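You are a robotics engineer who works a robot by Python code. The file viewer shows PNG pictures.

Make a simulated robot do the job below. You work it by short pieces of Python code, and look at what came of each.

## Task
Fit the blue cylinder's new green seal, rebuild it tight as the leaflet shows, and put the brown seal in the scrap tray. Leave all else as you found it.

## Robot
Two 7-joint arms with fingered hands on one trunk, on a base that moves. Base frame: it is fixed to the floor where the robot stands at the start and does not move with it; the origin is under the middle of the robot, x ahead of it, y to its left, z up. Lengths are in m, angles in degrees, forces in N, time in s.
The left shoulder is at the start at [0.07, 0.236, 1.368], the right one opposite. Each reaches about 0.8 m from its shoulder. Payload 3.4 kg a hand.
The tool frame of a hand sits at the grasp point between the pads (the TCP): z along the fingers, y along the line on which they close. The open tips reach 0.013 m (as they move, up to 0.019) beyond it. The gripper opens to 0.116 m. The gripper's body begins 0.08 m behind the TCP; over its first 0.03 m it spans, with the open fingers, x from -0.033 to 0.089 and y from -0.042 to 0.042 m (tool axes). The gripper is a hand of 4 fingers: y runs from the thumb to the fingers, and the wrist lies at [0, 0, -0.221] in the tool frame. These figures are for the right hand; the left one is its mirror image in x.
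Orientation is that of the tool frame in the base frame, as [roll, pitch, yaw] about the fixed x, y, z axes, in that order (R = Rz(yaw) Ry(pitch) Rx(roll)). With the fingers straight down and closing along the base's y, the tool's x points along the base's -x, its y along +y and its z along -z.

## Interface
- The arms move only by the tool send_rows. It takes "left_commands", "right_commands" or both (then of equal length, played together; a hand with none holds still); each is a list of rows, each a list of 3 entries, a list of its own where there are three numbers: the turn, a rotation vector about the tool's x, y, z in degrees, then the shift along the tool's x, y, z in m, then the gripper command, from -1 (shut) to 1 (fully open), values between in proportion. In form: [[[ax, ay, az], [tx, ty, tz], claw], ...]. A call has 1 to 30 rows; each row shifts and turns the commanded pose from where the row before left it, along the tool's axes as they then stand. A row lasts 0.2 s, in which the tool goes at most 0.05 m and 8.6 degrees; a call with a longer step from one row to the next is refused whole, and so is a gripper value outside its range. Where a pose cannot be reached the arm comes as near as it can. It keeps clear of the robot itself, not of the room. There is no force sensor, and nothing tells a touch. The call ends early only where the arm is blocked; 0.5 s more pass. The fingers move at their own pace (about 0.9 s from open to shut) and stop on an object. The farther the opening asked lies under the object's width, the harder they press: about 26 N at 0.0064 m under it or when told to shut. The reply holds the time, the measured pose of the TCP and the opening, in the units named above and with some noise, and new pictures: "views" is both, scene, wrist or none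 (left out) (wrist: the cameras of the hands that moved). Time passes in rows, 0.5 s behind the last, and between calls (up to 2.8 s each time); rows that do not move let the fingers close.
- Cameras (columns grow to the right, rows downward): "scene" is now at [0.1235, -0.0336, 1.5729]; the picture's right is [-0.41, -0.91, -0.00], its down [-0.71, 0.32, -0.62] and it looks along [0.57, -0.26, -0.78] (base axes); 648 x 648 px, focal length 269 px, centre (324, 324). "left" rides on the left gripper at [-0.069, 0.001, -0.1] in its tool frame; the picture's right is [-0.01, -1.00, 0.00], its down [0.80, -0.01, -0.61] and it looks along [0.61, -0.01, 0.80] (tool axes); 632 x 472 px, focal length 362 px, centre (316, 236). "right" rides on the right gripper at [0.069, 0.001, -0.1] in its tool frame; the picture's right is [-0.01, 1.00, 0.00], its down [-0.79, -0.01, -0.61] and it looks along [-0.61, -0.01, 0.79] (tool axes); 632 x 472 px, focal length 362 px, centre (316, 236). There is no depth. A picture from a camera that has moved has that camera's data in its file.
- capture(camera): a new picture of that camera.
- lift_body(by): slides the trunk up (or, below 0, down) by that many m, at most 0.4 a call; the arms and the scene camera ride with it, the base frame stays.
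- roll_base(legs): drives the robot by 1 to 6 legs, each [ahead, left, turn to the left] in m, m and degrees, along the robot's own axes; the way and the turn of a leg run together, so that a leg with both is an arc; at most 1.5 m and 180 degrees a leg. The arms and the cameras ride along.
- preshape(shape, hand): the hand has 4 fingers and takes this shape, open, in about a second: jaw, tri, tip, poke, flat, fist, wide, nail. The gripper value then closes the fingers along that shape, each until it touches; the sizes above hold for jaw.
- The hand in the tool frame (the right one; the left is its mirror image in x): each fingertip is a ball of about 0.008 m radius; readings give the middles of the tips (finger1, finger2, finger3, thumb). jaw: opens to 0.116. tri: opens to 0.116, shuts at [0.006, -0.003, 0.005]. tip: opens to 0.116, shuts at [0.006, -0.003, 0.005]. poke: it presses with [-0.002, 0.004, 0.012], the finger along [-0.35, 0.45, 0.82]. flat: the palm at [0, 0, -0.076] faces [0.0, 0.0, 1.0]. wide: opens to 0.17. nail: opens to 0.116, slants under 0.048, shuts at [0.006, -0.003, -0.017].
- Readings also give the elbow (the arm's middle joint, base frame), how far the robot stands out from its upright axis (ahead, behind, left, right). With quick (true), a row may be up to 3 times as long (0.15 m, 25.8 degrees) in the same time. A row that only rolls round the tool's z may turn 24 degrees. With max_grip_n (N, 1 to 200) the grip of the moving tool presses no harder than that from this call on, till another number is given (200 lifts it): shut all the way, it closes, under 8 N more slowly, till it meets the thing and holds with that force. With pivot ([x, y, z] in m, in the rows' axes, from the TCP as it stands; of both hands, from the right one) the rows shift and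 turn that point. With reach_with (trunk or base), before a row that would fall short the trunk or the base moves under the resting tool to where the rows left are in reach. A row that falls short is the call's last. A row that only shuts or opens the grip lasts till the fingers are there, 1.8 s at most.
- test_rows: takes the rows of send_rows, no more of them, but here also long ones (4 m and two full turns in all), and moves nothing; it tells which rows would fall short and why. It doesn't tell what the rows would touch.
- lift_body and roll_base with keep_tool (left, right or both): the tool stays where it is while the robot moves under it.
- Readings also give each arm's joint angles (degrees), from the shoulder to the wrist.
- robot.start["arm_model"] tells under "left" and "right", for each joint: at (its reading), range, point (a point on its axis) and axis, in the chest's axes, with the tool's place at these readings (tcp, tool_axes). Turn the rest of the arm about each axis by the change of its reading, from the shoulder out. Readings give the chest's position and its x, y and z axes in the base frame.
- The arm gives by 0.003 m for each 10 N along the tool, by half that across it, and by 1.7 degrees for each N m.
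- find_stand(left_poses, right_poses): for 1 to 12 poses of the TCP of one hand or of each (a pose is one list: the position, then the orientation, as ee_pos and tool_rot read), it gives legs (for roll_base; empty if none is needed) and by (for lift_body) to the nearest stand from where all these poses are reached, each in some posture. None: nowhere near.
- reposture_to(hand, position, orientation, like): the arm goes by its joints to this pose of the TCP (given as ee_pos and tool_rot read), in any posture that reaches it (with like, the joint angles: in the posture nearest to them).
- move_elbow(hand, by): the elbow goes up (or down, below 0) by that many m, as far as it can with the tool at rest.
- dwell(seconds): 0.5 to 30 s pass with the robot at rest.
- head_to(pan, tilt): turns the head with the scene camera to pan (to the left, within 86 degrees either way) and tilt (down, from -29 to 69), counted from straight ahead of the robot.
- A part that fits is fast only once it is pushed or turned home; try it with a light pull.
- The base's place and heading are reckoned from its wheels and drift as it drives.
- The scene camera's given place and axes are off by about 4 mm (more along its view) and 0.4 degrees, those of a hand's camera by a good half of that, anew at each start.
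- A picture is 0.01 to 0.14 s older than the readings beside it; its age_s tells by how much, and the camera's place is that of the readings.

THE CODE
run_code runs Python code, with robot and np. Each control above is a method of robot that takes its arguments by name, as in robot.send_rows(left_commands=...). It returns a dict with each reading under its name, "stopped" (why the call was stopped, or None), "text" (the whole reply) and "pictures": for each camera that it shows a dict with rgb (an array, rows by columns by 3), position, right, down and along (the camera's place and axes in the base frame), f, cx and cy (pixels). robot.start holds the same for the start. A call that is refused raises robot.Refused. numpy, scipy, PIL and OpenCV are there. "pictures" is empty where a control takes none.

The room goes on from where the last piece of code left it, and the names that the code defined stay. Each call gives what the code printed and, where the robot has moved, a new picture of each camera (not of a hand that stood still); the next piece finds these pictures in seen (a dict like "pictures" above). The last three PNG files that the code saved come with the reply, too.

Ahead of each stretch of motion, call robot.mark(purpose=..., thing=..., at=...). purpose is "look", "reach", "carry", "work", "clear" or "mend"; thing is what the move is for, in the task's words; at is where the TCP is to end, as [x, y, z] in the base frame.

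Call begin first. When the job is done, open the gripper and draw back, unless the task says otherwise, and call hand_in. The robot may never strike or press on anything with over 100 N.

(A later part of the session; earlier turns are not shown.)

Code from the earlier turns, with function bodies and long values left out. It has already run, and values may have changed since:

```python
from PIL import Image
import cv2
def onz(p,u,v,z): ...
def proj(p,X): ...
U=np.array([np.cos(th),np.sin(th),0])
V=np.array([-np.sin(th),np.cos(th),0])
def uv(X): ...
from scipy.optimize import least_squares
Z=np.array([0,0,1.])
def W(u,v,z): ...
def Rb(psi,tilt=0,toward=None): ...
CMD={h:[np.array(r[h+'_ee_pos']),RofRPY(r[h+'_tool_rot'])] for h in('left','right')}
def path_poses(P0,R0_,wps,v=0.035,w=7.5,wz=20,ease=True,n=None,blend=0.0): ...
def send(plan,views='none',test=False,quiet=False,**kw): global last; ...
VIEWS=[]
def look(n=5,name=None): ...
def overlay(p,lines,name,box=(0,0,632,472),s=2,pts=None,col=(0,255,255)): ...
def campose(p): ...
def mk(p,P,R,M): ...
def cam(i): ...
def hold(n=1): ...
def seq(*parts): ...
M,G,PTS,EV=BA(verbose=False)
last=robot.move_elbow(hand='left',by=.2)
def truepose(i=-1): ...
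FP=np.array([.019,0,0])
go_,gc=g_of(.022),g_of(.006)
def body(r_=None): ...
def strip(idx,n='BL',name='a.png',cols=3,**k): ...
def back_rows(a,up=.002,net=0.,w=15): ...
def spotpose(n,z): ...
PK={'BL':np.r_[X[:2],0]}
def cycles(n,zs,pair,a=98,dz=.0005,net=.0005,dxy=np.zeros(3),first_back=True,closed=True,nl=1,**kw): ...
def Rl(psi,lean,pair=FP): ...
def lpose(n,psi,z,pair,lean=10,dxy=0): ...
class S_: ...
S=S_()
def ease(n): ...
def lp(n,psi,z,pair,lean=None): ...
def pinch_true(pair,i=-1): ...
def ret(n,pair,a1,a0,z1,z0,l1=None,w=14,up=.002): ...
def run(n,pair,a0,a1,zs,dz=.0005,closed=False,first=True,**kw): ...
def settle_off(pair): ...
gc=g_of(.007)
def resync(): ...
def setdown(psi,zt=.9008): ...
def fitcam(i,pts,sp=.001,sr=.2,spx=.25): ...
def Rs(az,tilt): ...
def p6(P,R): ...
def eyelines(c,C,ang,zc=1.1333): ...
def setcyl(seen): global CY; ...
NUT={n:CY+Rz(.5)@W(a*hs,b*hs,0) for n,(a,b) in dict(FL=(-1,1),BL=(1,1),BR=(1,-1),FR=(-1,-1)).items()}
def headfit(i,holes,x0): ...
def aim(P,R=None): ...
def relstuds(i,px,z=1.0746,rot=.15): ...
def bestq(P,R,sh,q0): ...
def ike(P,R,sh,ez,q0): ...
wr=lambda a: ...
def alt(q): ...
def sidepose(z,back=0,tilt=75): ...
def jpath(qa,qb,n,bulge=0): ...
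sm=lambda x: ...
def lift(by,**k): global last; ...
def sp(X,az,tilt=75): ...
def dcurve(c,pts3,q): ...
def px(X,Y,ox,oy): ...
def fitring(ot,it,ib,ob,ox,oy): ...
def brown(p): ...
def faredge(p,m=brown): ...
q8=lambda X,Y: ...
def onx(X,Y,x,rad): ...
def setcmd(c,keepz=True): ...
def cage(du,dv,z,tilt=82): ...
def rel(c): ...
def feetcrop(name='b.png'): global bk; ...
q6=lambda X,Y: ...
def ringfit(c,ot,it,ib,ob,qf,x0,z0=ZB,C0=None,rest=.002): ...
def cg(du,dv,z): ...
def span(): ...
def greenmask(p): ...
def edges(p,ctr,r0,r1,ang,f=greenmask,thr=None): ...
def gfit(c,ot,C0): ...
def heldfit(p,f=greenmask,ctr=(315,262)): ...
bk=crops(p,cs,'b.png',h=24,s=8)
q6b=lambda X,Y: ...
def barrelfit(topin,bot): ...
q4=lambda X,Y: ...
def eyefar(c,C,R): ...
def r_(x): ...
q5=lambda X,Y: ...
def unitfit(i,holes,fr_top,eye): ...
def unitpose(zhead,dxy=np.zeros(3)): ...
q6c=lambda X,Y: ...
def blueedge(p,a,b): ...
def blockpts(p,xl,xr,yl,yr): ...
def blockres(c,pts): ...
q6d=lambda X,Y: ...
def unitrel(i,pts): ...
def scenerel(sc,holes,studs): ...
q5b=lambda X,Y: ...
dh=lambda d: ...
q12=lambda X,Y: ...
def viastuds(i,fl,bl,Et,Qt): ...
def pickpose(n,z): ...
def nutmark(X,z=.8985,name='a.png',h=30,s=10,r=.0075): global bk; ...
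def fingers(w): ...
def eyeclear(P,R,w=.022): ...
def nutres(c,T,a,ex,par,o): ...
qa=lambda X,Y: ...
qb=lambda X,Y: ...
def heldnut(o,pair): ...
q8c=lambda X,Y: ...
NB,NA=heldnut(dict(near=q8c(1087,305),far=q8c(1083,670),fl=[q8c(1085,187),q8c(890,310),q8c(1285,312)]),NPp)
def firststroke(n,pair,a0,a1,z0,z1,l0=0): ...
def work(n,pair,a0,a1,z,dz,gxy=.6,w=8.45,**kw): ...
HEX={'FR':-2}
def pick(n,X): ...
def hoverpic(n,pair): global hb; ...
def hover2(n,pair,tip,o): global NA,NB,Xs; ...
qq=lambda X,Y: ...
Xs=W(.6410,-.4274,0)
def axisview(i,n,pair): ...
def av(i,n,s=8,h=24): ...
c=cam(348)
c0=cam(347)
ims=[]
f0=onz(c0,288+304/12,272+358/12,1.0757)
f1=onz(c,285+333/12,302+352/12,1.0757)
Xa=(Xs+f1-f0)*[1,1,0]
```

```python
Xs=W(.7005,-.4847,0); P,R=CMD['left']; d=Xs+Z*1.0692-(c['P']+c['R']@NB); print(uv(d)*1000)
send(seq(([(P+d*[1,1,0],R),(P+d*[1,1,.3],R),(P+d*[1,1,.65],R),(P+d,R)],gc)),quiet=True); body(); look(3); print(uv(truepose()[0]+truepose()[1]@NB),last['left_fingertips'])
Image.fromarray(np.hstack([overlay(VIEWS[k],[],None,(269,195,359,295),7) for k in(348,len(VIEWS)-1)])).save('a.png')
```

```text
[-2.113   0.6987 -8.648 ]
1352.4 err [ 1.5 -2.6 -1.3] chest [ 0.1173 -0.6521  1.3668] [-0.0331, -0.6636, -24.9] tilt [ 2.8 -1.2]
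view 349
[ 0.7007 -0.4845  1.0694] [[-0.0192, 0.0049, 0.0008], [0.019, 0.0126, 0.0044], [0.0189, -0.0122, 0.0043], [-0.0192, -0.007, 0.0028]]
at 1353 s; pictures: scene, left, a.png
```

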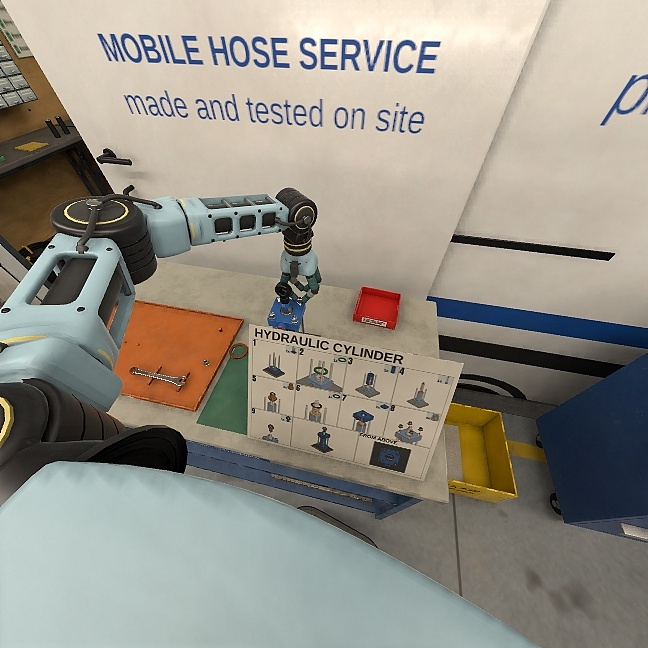

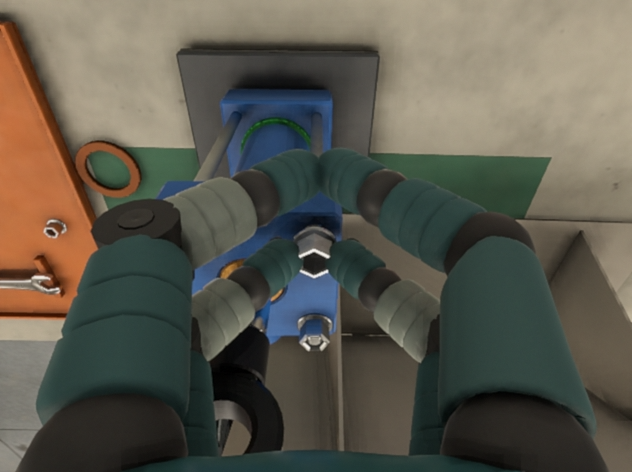

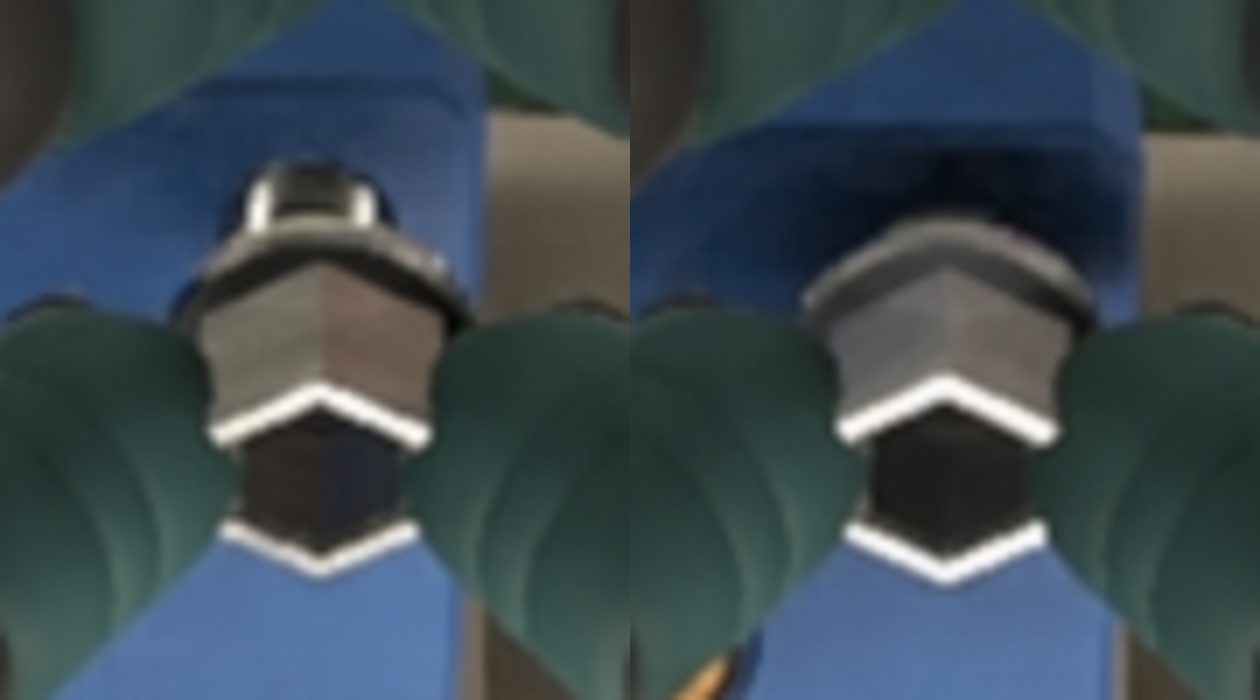

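```python
VIEWS[349]['load']=20; c=cam(349); N0=NUT['BR'].copy(); Xn=(c['P']+c['R']@NB)*[1,1,0]; print(uv(Xn),uv(N0))
NUT['BR']=(Xn+N0)/2; Pc,Rc=CMD['left']; S.off=Pc+Rc@(FP+[0,0,.005])-(c['P']+c['R']@(FP+[0,0,.005])); print(uv(S.off)*1000)
firststroke('BR',FP,1,-101,1.0850,1.0830)
overlay(VIEWS[-1],[],'a.png',(269,195,359,295),7)
```

```text
[ 0.7007 -0.4844  0.    ] [ 0.7016 -0.483   0.    ]
[-1.5171  2.6722  1.0154]
1356.4 err [ 1.9 -3.  -2. ] chest [ 0.119  -0.6526  1.3684] [-0.0331, -0.6636, -24.9] tilt [ 3.2 -1.1]
view 350
[ 0.7005 -0.4838  1.0822] [[-0.0192, 0.0049, 0.0008], [0.019, 0.0126, 0.0044], [0.0189, -0.0122, 0.0043], [-0.0192, -0.007, 0.0028]]
at 1357 s; pictures: scene, left, a.png
```

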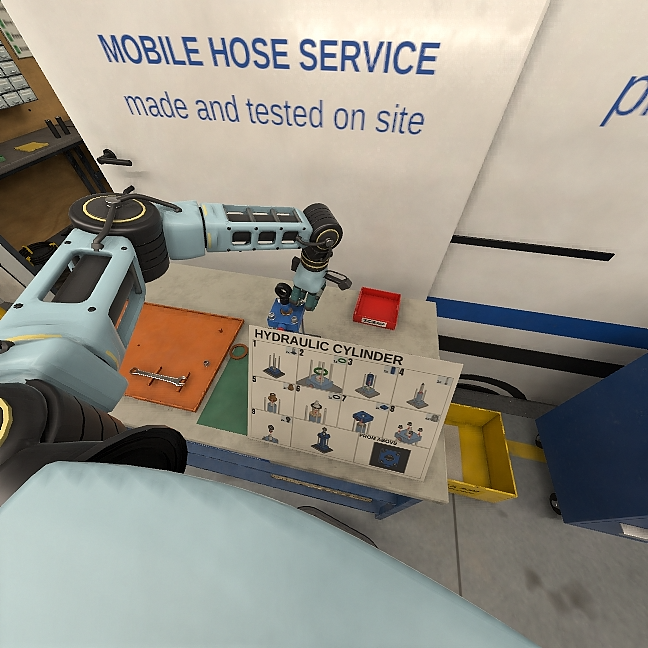

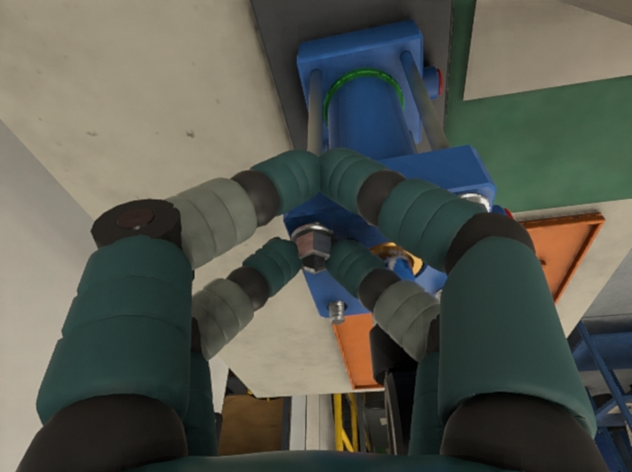

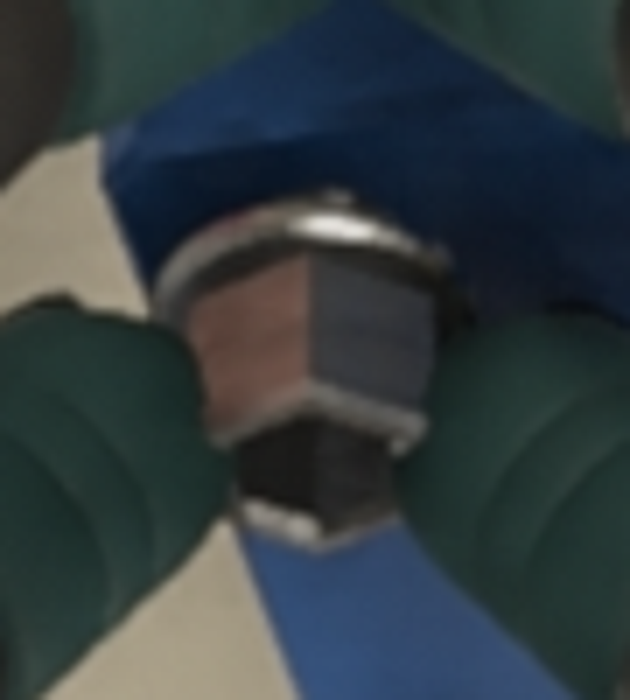

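```python
robot.mark(purpose='work',thing='flange nut',at=[float(x) for x in lp('BR',-101,1.080,FP)[0]])
io,ic=run('BR',FP,19,-101,[1.0820-.0004*k for k in range(6)],first=False,dz=-.0005); strip(io+ic,'BR',h=32,z=1.076,cols=4,s=6); print([uv(pinch_true(FP,i)).round(4).tolist() for i in io+ic])
```

```text
view 351
  t 1364.4 off [-1.7  2.2  0.8] end [  -0.3    0.  1080.9] gap 8.0 mid 0.9 tilt [ 3.1 -1. ]
view 352
  t 1372.4 off [-0.9  3.   1.7] end [   0.8   -0.1 1081.2] gap 8.7 mid 1.2 tilt [ 2.6 -1.2]
view 353
  t 1380.0 off [-1.1  2.5  2.4] end [  -0.1    0.  1080.9] gap 7.5 mid 0.2 tilt [ 3.4 -1.1]
view 354
  t 1387.7 off [-1.   3.7  1.2] end [  -0.5    0.6 1080.6] gap 8.4 mid 1.5 tilt [ 3.5 -0.9]
view 355
  t 1395.3 off [-0.1  3.8  1.1] end [  -0.2    0.2 1079.8] gap 9.5 mid 0.1 tilt [ 2.9 -1.2]
view 356
  t 1403.9 off [-0.6  3.1  1.1] end [  -2.2    0.8 1078.9] gap 8.9 mid 0.2 tilt [ 2.8 -1.6]
view 357
[[0.7014, -0.483, 1.0832], [0.6999, -0.485, 1.0809], [0.7015, -0.483, 1.0808], [0.701, -0.4857, 1.0836], [0.6996, -0.4839, 1.0814], [0.7019, -0.4825, 1.0807], [0.699, -0.484, 1.0792]]
at 1404 s; pictures: scene, left, a.png
```

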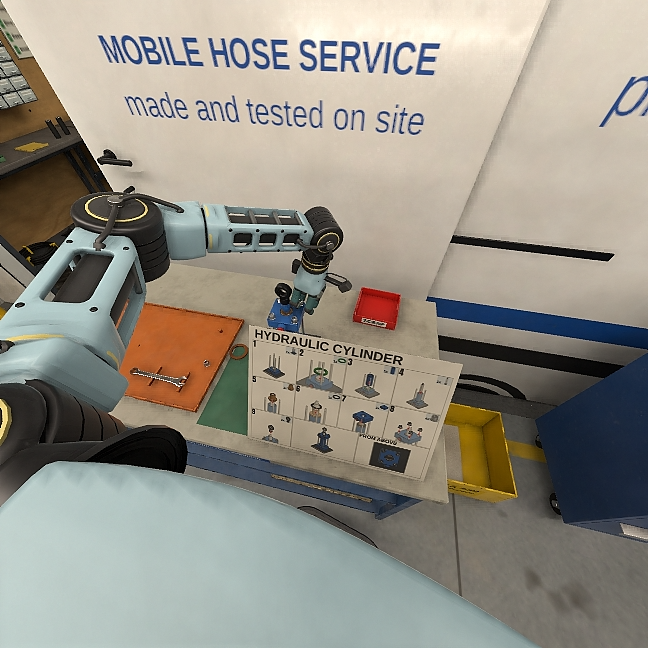

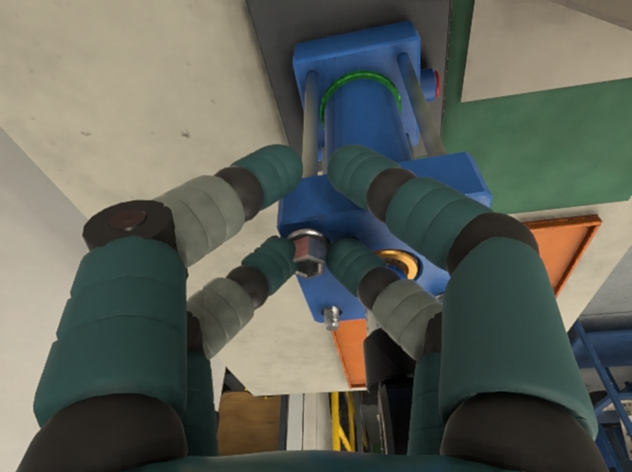

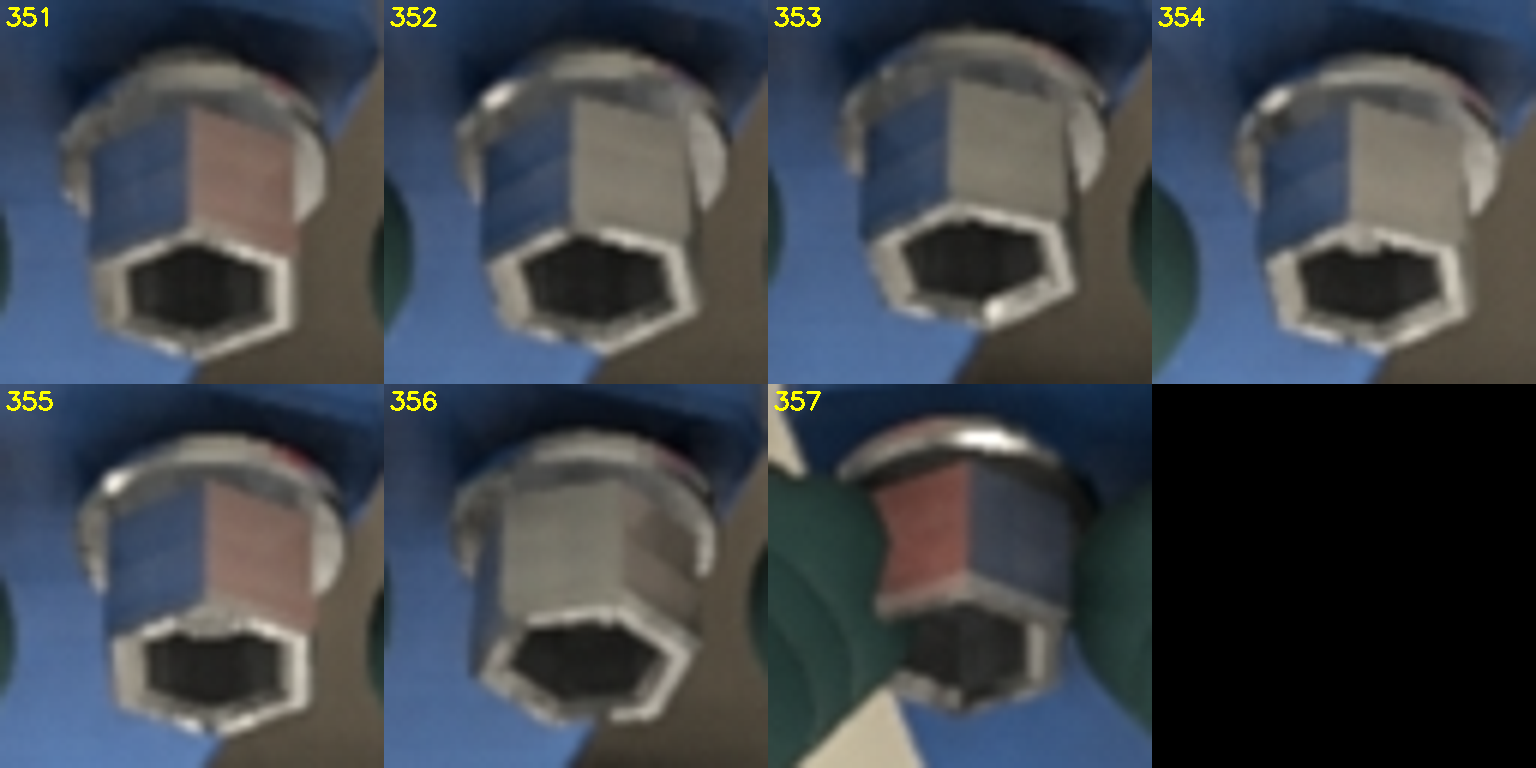

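```python
ims=[]
for i in(351,353,355,356):
    cc=cam(i); q=proj(cc,NUT['BR']+Z*1.070); im=overlay(VIEWS[i],[],None,(int(q[0])-42,int(q[1])-50,int(q[0])+52,int(q[1])+38),7).copy(); cv2.putText(im,str(i),(5,25),cv2.FONT_HERSHEY_SIMPLEX,.8,(255,255,0),2)
    ims.append(np.clip((im/255.)**.65*255,0,255).astype(np.uint8)); print(i,int(q[0])-42,int(q[1])-50)
Image.fromarray(np.vstack([np.hstack(ims[:2]),np.hstack(ims[2:])])).save('a.png')
```

```text
351 273 190
353 273 196
355 273 191
356 274 197
at 1404 s; pictures: a.png
```

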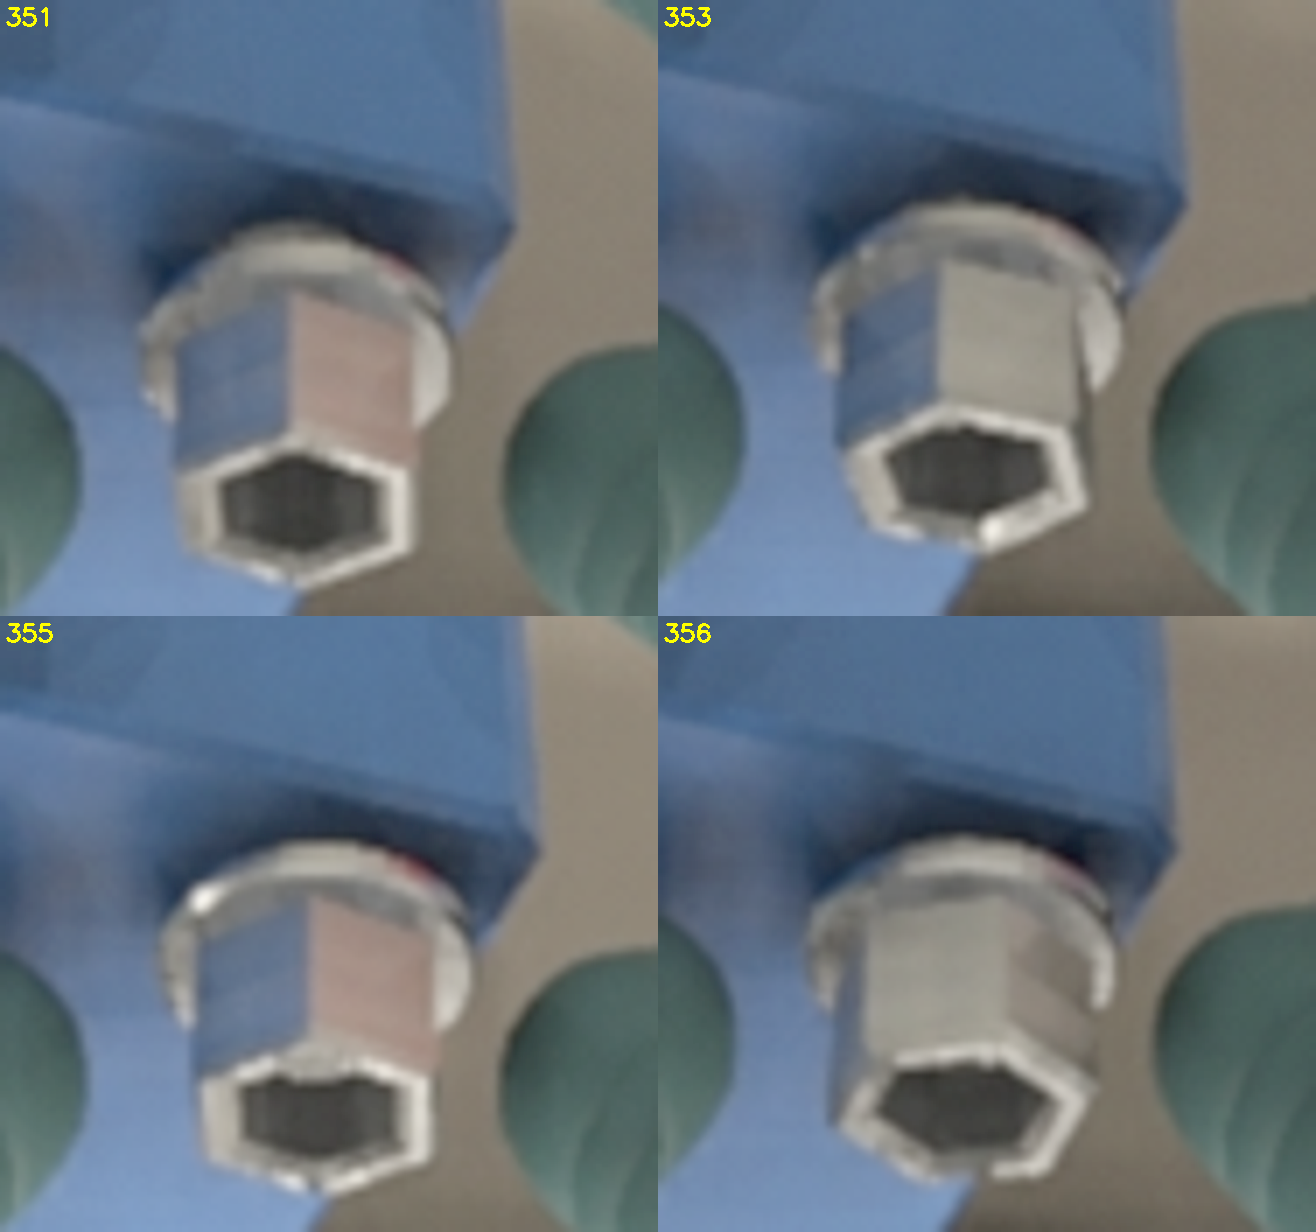

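```python
io,ic=run('BR',FP,19,-101,[max(1.0783,1.0796-.0003*k) for k in range(6)],first=False,dz=-.0004,closed=True); strip([x for ab in zip(io,ic) for x in ab],'BR',h=30,z=1.073,cols=4,s=6); print([uv(pinch_true(FP,i)).round(4).tolist() for i in io+ic])
```

```text
view 358
  t 1412.0 off [0.1 2.5 1.7] end [  -0.1   -0.1 1078.9] gap 9.1 mid 0.6 tilt [ 3.2 -1. ]
view 359
view 360
  t 1420.3 off [0.8 3.  2.7] end [   0.4   -1.1 1079.3] gap 7.4 mid 0.0 tilt [ 2.8 -1.3]
view 361
view 362
  t 1429.4 off [1.7 3.5 3.2] end [   0.3   -0.6 1078.3] gap 5.8 mid -0.1 tilt [ 2.5 -1. ]
view 363
view 364
  t 1437.3 off [1.5 3.9 3.5] end [  -2.5   -1.2 1079. ] gap 8.2 mid 0.0 tilt [ 2.6 -1.3]
view 365
view 366
  t 1445.0 off [2.4 4.  3.7] end [   0.6   -0.  1078.3] gap 7.9 mid -0.0 tilt [ 2.5 -1.2]
view 367
view 368
  t 1452.9 off [2.  4.2 4.2] end [  -1.1   -1.4 1077.1] gap 9.3 mid -0.1 tilt [ 2.4 -1.3]
view 369
[[0.7001, -0.4828, 1.0794], [0.6999, -0.4845, 1.0785], [0.6997, -0.4847, 1.0789], [0.7015, -0.4843, 1.0791], [0.6997, -0.4839, 1.0789], [0.7017, -0.484, 1.0782], [0.6999, -0.4847, 1.0782], [0.7003, -0.4852, 1.0794], [0.7014, -0.4848, 1.0784], [0.6995, -0.4853, 1.0786], [0.7008, -0.4846, 1.0788], [0.7001, -0.4863, 1.078]]
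at 1453 s; pictures: scene, a.png
```

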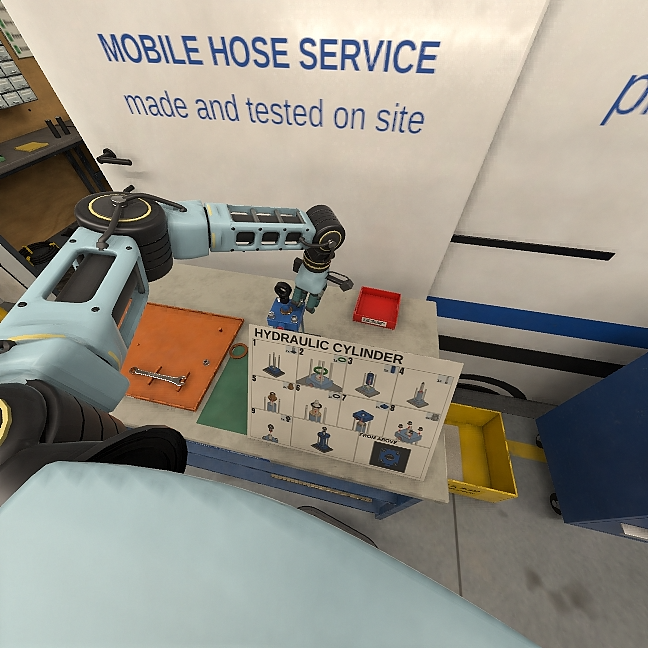

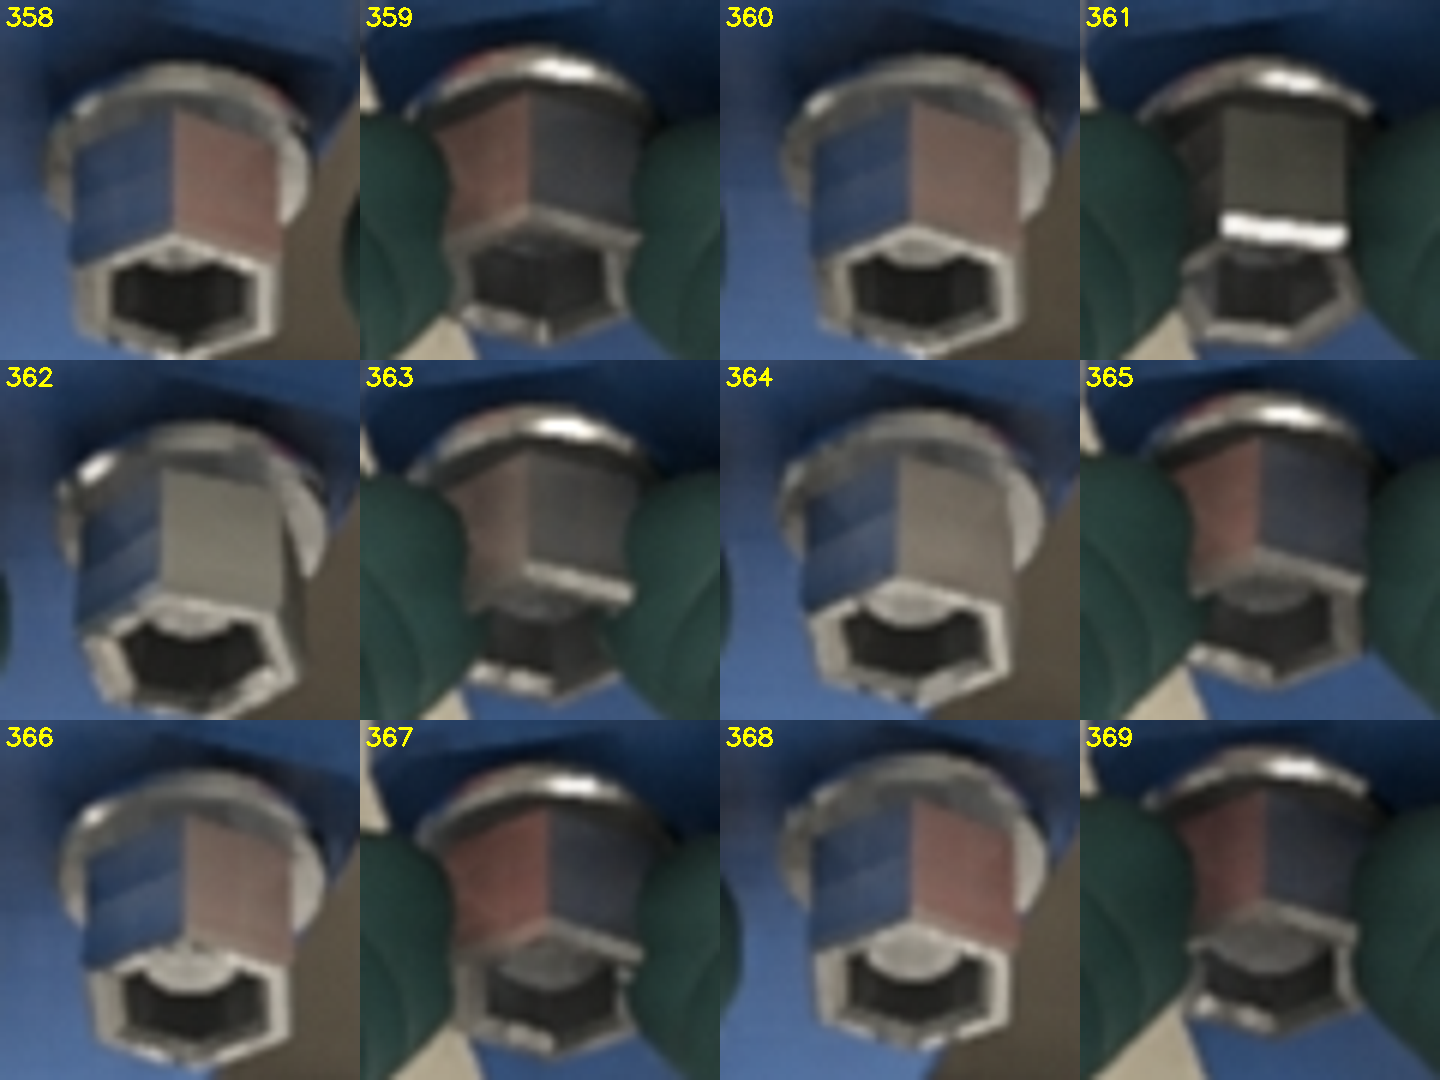

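```python
io,ic=run('BR',FP,19,-101,[1.0782,1.0781,1.0780],first=False,dz=-.0003,closed=True); strip([x for ab in zip(io,ic) for x in ab],'BR',h=30,z=1.072,cols=3,s=8); print([uv(pinch_true(FP,i)).round(4).tolist() for i in io+ic])
```

```text
view 370
  t 1460.8 off [2.1 4.4 4. ] end [  -1.2   -3.1 1077.7] gap 8.0 mid 0.6 tilt [ 2.  -1.9]
view 371
view 372
  t 1468.5 off [2.6 5.  4.7] end [  -1.    -0.2 1077.6] gap 8.8 mid 0.7 tilt [ 2.1 -1.5]
view 373
view 374
  t 1476.5 off [3.8 5.1 5.2] end [  -0.2   -3.7 1077.5] gap 6.7 mid 0.7 tilt [ 1.9 -2. ]
view 375
[[0.7011, -0.4841, 1.0793], [0.7002, -0.4847, 1.0777], [0.6992, -0.4839, 1.0781], [0.6997, -0.4878, 1.0781], [0.6996, -0.4847, 1.0781], [0.6998, -0.4876, 1.0769]]
at 1477 s; pictures: scene, a.png
```

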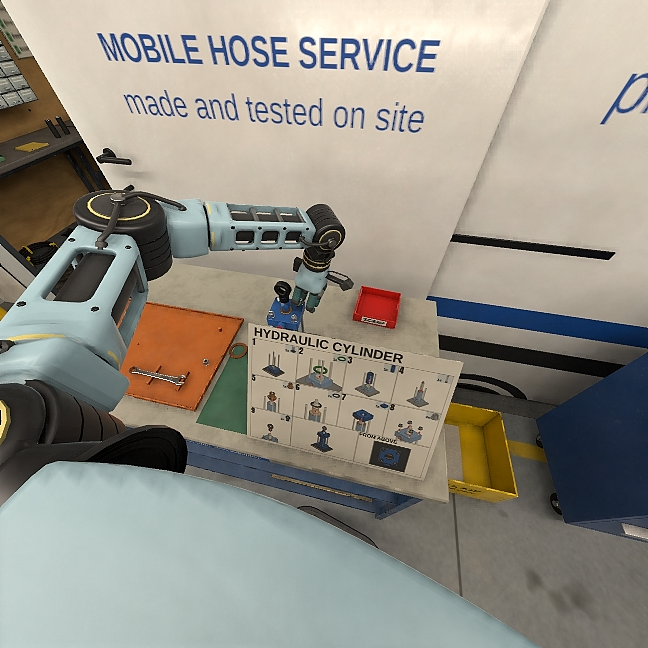

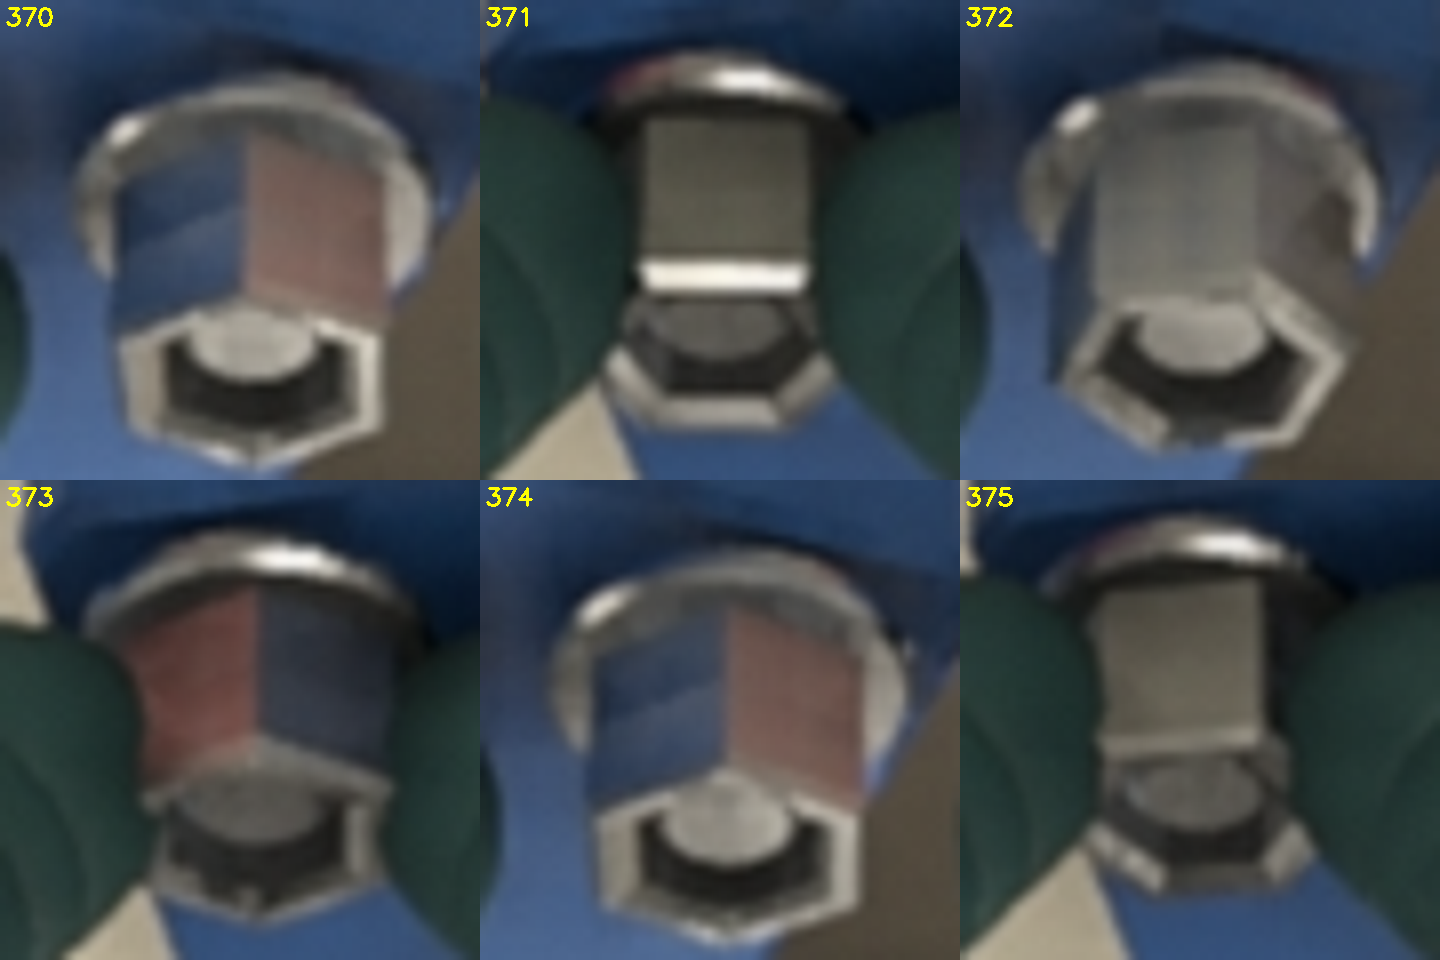

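```python
out=[]
for i in range(0,110):
    try: cc=campose(VIEWS[i]); 
    except Exception as e: continue
    c_=mk(VIEWS[i],*cc,M) if 'mk' in globals() else None
    for n in NUT:
        X=NUT[n]+Z*1.0755; q=proj(c_,X); o=c_['P']+c_['R']@np.array([-.069,0,-.1]); d=o-X; ang=np.degrees(np.arccos(d[2]/np.linalg.norm(d)))
        if 30<q[0]<600 and 30<q[1]<420 and np.linalg.norm(d)<.2 and ang>33: out.append((i,n,round(np.linalg.norm(d),3),round(ang)))
print(out[:70])
```

```text
[(4, 'FL', np.float64(0.197), 34), (16, 'FL', np.float64(0.186), 82), (16, 'BL', np.float64(0.183), 81), (23, 'FL', np.float64(0.2), 63), (23, 'BL', np.float64(0.196), 63), (24, 'FL', np.float64(0.182), 62), (24, 'BL', np.float64(0.177), 61), (25, 'FL', np.float64(0.182), 62), (25, 'BL', np.float64(0.177), 61), (92, 'FL', np.float64(0.192), 49), (92, 'BL', np.float64(0.152), 35), (92, 'BR', np.float64(0.167), 41), (93, 'FL', np.float64(0.18), 56), (93, 'BL', np.float64(0.136), 42), (93, 'BR', np.float64(0.154), 49), (93, 'FR', np.float64(0.194), 58), (94, 'FL', np.float64(0.18), 56), (94, 'BL', np.float64(0.136), 42), (94, 'BR', np.float64(0.154), 49), (94, 'FR', np.float64(0.194), 58), (95, 'FL', np.float64(0.156), 49), (95, 'BL', np.float64(0.136), 41), (95, 'BR', np.float64(0.179), 55), (95, 'FR', np.float64(0.194), 58), (96, 'FL', np.float64(0.181), 55), (96, 'BL', np.float64(0.137), 41), (96, 'BR', np.float64(0.144), 44), (96, 'FR', np.float64(0.186), 56), (97, 'FL', np.float64(0.182), 55), (97, 'BL', np.float64(0.138), 41), (97, 'BR', np.float64(0.145), 44), (97, 'FR', np.float64(0.187), 56), (98, 'FL', np.float64(0.155), 48), (98, 'BL', np.float64(0.136), 41), (98, 'BR', np.float64(0.179), 55), (98, 'FR', np.float64(0.193), 58), (99, 'FL', np.float64(0.179), 55), (99, 'BL', np.float64(0.136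), 41), (99, 'BR', np.float64(0.158), 50), (99, 'FR', np.float64(0.196), 59), (100, 'FL', np.float64(0.179), 55), (100, 'BL', np.float64(0.136), 41), (100, 'BR', np.float64(0.158), 50), (100, 'FR', np.float64(0.196), 59), (101, 'FL', np.float64(0.165), 52), (101, 'BL', np.float64(0.134), 41), (101, 'BR', np.float64(0.174), 55), (101, 'FR', np.float64(0.198), 59), (102, 'FL', np.float64(0.18), 55), (102, 'BL', np.float64(0.136), 41), (102, 'BR', np.float64(0.141), 43), (102, 'FR', np.float64(0.183), 56), (103, 'FL', np.float64(0.18), 55), (103, 'BL', np.float64(0.137), 41), (103, 'BR', np.float64(0.141), 43), (103, 'FR', np.float64(0.183), 56), (104, 'FL', np.float64(0.152), 47), (104, 'BL', np.float64(0.135), 40), (104, 'BR', np.float64(0.179), 55), (104, 'FR', np.float64(0.191), 57), (105, 'FL', np.float64(0.153), 48), (105, 'BL', np.float64(0.136), 41), (105, 'BR', np.float64(0.18), 55), (105, 'FR', np.float64(0.193), 58), (106, 'FL', np.float64(0.153), 48), (106, 'BL', np.float64(0.136), 41), (106, 'BR', np.float64(0.181), 56), (106, 'FR', np.float64(0.193), 58), (107, 'FL', np.float64(0.152), 48), (107, 'BL', np.float64(0.136), 41)]
at 1477 s; pictures: none, as the robot has not moved
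```

```python
def ncrop(i,n,z=1.072,hw=.0125,px=400,dX=0):
    VIEWS[i].setdefault('load',20); cc=cam(i); X=NUT[n]+Z*z+dX; q=proj(cc,X); o=cc['P']+cc['R']@np.array([-.069,0,-.1]); d=o-X; D=np.linalg.norm(d); h=int(hw/D*362*1.1)
    im=np.array(Image.fromarray(VIEWS[i]['rgb']).crop((int(q[0])-h,int(q[1])-h,int(q[0])+h,int(q[1])+h)).resize((px,px),Image.LANCZOS)); cv2.putText(im,'%d %s %d'%(i,n,np.degrees(np.arccos(d[2]/D))),(5,22),cv2.FONT_HERSHEY_SIMPLEX,.7,(255,255,0),2); return im
def sheet(L_,cols=4,name='a.png',**k):
    ims=[ncrop(i,n,**k) for i,n in L_]
    while len(ims)%cols: ims.append(ims[0]*0)
    Image.fromarray(np.vstack([np.hstack(ims[i:i+cols]) for i in range(0,len(ims),cols)])).save(name)
sheet([(24,'FL'),(24,'BL'),(16,'BL'),(93,'FL'),(95,'BR'),(96,'FR'),(349,'FR'),(374,'BR')],hw=.015)
```

```text
at 1477 s; pictures: a.png
```

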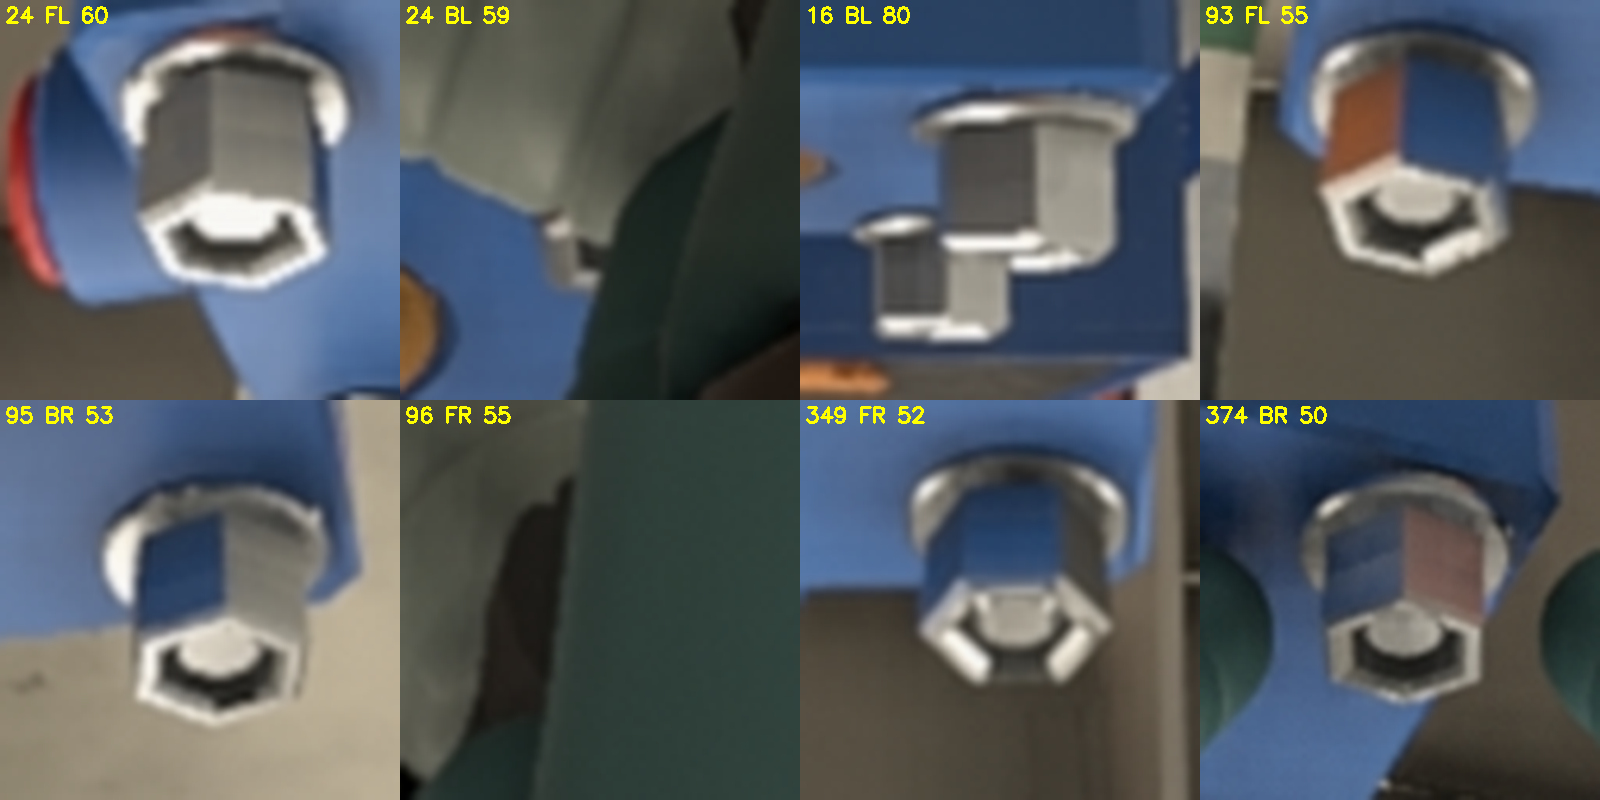

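```python
def cropmap(i,n,z=1.072,hw=.0125,px=400):
    cc=cam(i); X=NUT[n]+Z*z; q=proj(cc,X); o=cc['P']+cc['R']@np.array([-.069,0,-.1]); D=np.linalg.norm(o-X); h=int(hw/D*362*1.1)
    return lambda X_,Y_,z_=1.0755: onz(cc,int(q[0])-h+(X_%px)*2*h/px,int(q[1])-h+(Y_%px)*2*h/px,z_)
def bearing(i,n,pts,**k):
    f=cropmap(i,n,**k); Q=np.array([uv(f(*p))[:2] for p in pts])
    def res(x):
        a=np.arctan2(Q[:,1]-x[1],Q[:,0]-x[0]); kk=np.round((a-x[2])/(np.pi/3)); t=x[2]+kk*np.pi/3
        return ((Q-x[:2]-x[3]*np.c_[np.cos(t),np.sin(t)])*1000).ravel()
    m=Q.mean(0); s=least_squares(res,[m[0],m[1],np.arctan2(*(Q[0]-m)[::-1]),.0075],x_scale=[1e-3,1e-3,.1,1e-3]); print(i,n,'centre',s.x[:2].round(4),'corner bearing',round(np.degrees(s.x[2])%60,1),'r',round(s.x[3]*1000,1),'rms',round(float(np.sqrt((s.fun**2).mean())),2)); return s.x
bearing(24,'FL',[(212,188),(312,198),(329,258),(256,292),(163,275),(136,221)],hw=.015)
bearing(93,'FL',[(1402,157),(1498,183),(1508,241),(1426,277),(1337,250),(1317,190)],hw=.015)
bearing(95,'BR',[(225,617),(300,642),(298,698),(214,726),(138,698),(139,642)],hw=.015)
bearing(349,'FR',[(964,580),(1062,580),(1112,630),(1066,685),(974,687),(920,630)],hw=.015)
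bearing(374,'BR',[(1404,598),(1482,625),(1482,680),(1405,706),(1332,680),(1327,627)],hw=.015)
```

```text
24 FL centre [ 0.6441 -0.426 ] corner bearing 28.4 r 7.5 rms 0.27
93 FL centre [ 0.6449 -0.4274] corner bearing 16.8 r 7.6 rms 0.14
95 BR centre [ 0.7017 -0.4872] corner bearing 19.5 r 7.1 rms 0.14
349 FR centre [ 0.6431 -0.4857] corner bearing 32.8 r 7.6 rms 0.23
374 BR centre [ 0.6993 -0.4846] corner bearing 20.9 r 7.1 rms 0.08
at 1477 s; pictures: none, as the robot has not moved
```

```python
HEX['BR']=56; HEX['FR']=33; NUT['BR']=W(.7008,-.4841,0)
P,R=CMD['left']; T1=pickpose('BL',.914); a=lp('BR',-101,1.091,FP); a=(a[0]-V*.004,a[1]); b=lp('BR',-80,1.112,FP,8); b=(b[0]+U*.012-V*.008,b[1])
way=path_poses(P,R,[a,b,(W(.745,-.47,1.125),Rl(-35,4,FP)),(W(.735,-.385,1.125),Rb(0)),(W(.64,-.25,1.06),Rb(45)),(T1[0]+Z*.05,Rb(78)),T1],v=.04,w=8.3,blend=.5); ec=[eyeclear(*q) for q in way]; print(ec,len(way),uv(T1[0]))
t=send(seq((hold(1),go_),(way,go_)),test=True) if len(way)<30 else None
```

```text
[-2.1, 3.6, 9.3, 13.3, 13.4, 14.6, 16.9, 20.5, 24.5, 22.6, 21.5, 23.5, 28.2, 30.8, 36.9, 54.4, 78.2, 105.2, 132.2, 150.8, 166.1, 184.7, 204.9, 214.2, 215.9] 25 [ 0.5726 -0.205   0.914 ]
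every row is in reach
left fingertips at the last pose, as now bent (base frame): [[0.502, -0.309, 0.904], [0.49, -0.345, 0.903], [0.512, -0.352, 0.904], [0.523, -0.315, 0.904]]
at 1477 s; pictures: scene
```

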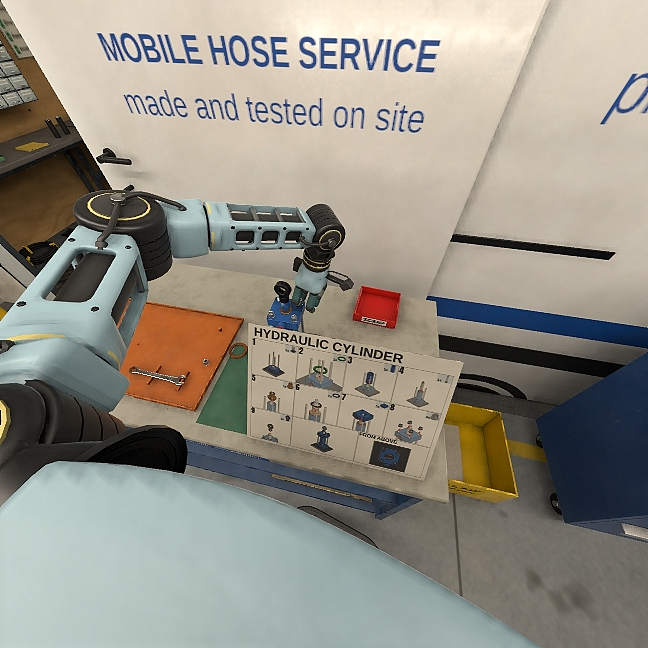

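```python
CMD['left'][0]=CMD['left'][0]-S.off; S.off=np.zeros(3)
P,R=CMD['left']; a=lp('BR',-101,1.091,FP); a=(a[0]-V*.005,a[1]); b=lp('BR',-80,1.112,FP,8); b=(b[0]+U*.012-V*.008,b[1])
way=path_poses(P,R,[a,b,(W(.745,-.47,1.125),Rl(-35,4,FP)),(W(.735,-.385,1.125),Rb(0)),(W(.64,-.25,1.06),Rb(45)),(T1[0]+Z*.05,Rb(78)),T1],v=.04,w=8.3,blend=.5); ec=[eyeclear(*q) for q in way]; print(ec[:5])
robot.mark(purpose='reach',thing='flange nut',at=[float(x) for x in pickpose('BL',.9008)[0]])
send(seq((hold(1),go_),(way,go_))); p=look(3); nutmark(PK['BL'])
```

```text
[5.3, 9.4, 14.6, 16.9, 15.5]
left uvz [ 0.5691 -0.2045  0.9104] err mm [-3.5  0.5 -3.6] rot err [-0.12 -0.07  0.43] w 0.0234 q [70.7, 83.1, -113.3, 83.6, -87.3, 47.2, 8.8] chest z 1.3679 
view 376
at 1483 s; pictures: scene, left, a.png
```

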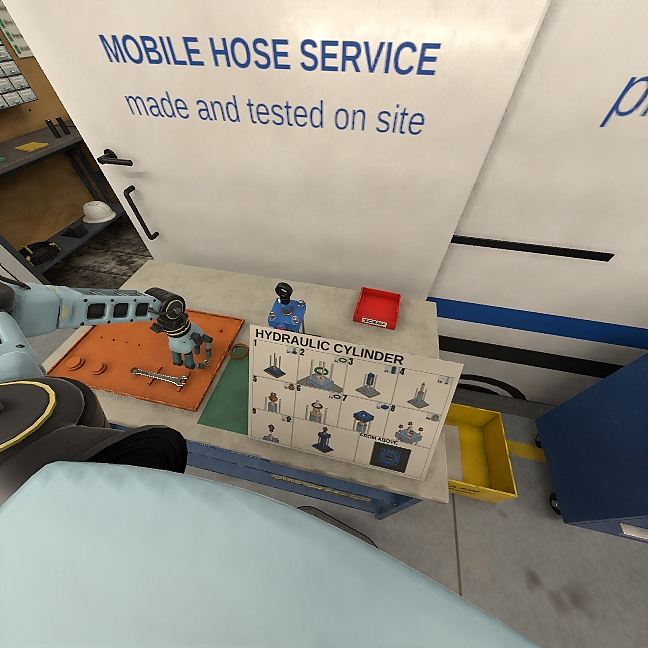

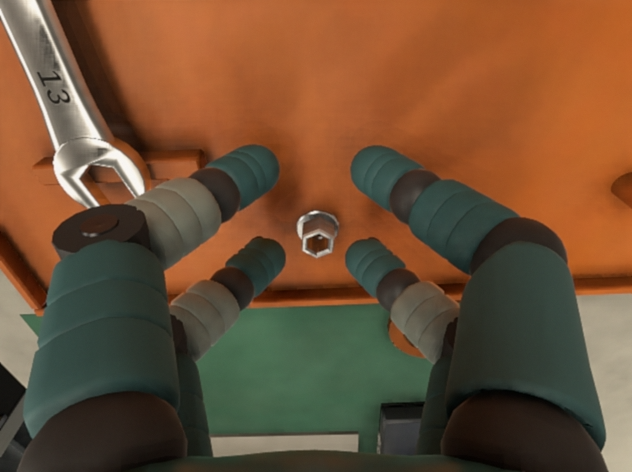

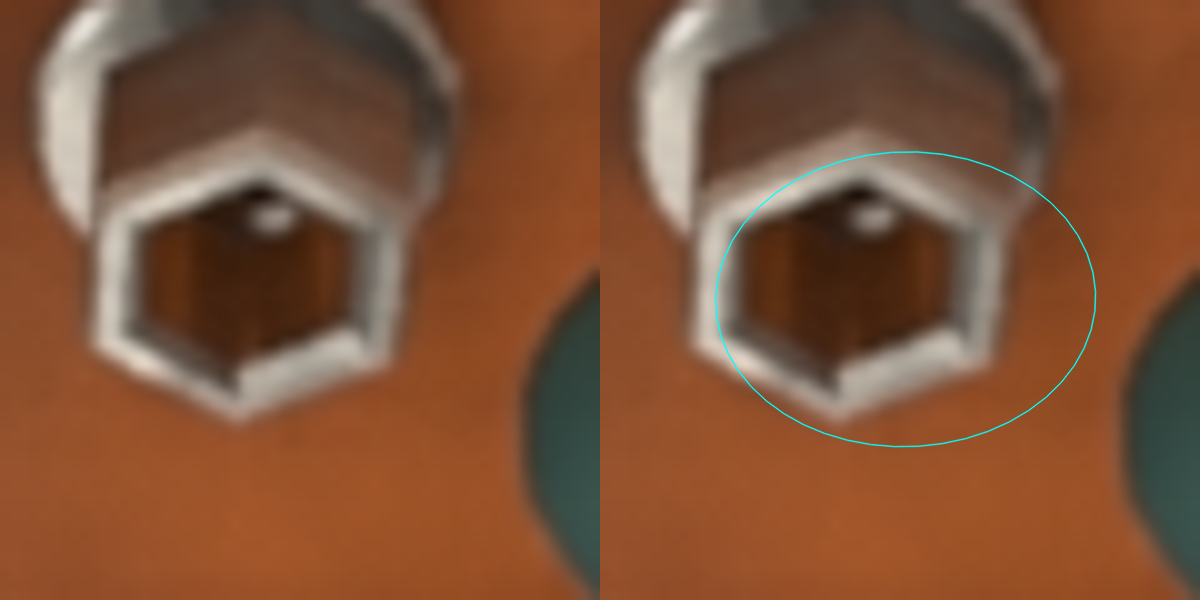

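```python
resync()
if pick('BL',bk(250,281)):
    P,R=CMD['left']; NUT['BL']=W(.7000,-.4259,0); T1=lpose('BL',80,1.112,FP,0); print(uv(T1[0]),eyeclear(*T1,.012))
    robot.mark(purpose='carry',thing='flange nut',at=[float(x) for x in lpose('BL',80,1.084,FP,0)[0]])
    way=path_poses(P,R,[(P+Z*.05,R),(T1[0]+V*.075+Z*.003,Rb(82)),T1],v=.04,blend=.7)
    ec=[eyeclear(*q,.012) for q in way]; print(ec)
    if min(ec)>3: send(seq((way,gc))); p=look(3,'b.png'); hoverpic('BL',FP); print(last['left_fingertips'])
```

```text
resync [-3.9  1.  -3.4] [-0.07 -0.04  0.34]
left uvz [ 0.5729 -0.2082  0.9241] err mm [ 2.6 -4.5  1.7] rot err [-0.02  0.07  0.09] w 0.0113 q [71.7, 84.4, -111.7, 85.4, -88.4, 49.9, 9.7] chest z 1.3679 
view 377
[[-0.0184, 0.0048, 0.0007], [0.0196, 0.0117, 0.0037], [0.0195, -0.0118, 0.0041], [-0.0193, -0.0079, 0.0012]]
[ 0.7033 -0.4072  1.112 ] 4.7
[218.3, 206.2, 182.4, 156.7, 134.4, 113.9, 99.6, 83.2, 52.3, 21.2, 4.7]
left uvz [ 0.7032 -0.4128  1.1142] err mm [-0.1 -5.6  2.2] rot err [ 0.42 -0.28  0.03] w 0.0113 q [90.3, 59.6, -95.8, 84.2, -89.7, 84.4, 27.2] chest z 1.3683 
view 378
[[-0.0184, 0.0048, 0.0007], [0.0196, 0.0117, 0.0037], [0.0195, -0.0118, 0.0041], [-0.0193, -0.0079, 0.0012]]
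at 1489 s; pictures: scene, left, b.png, a.png
```

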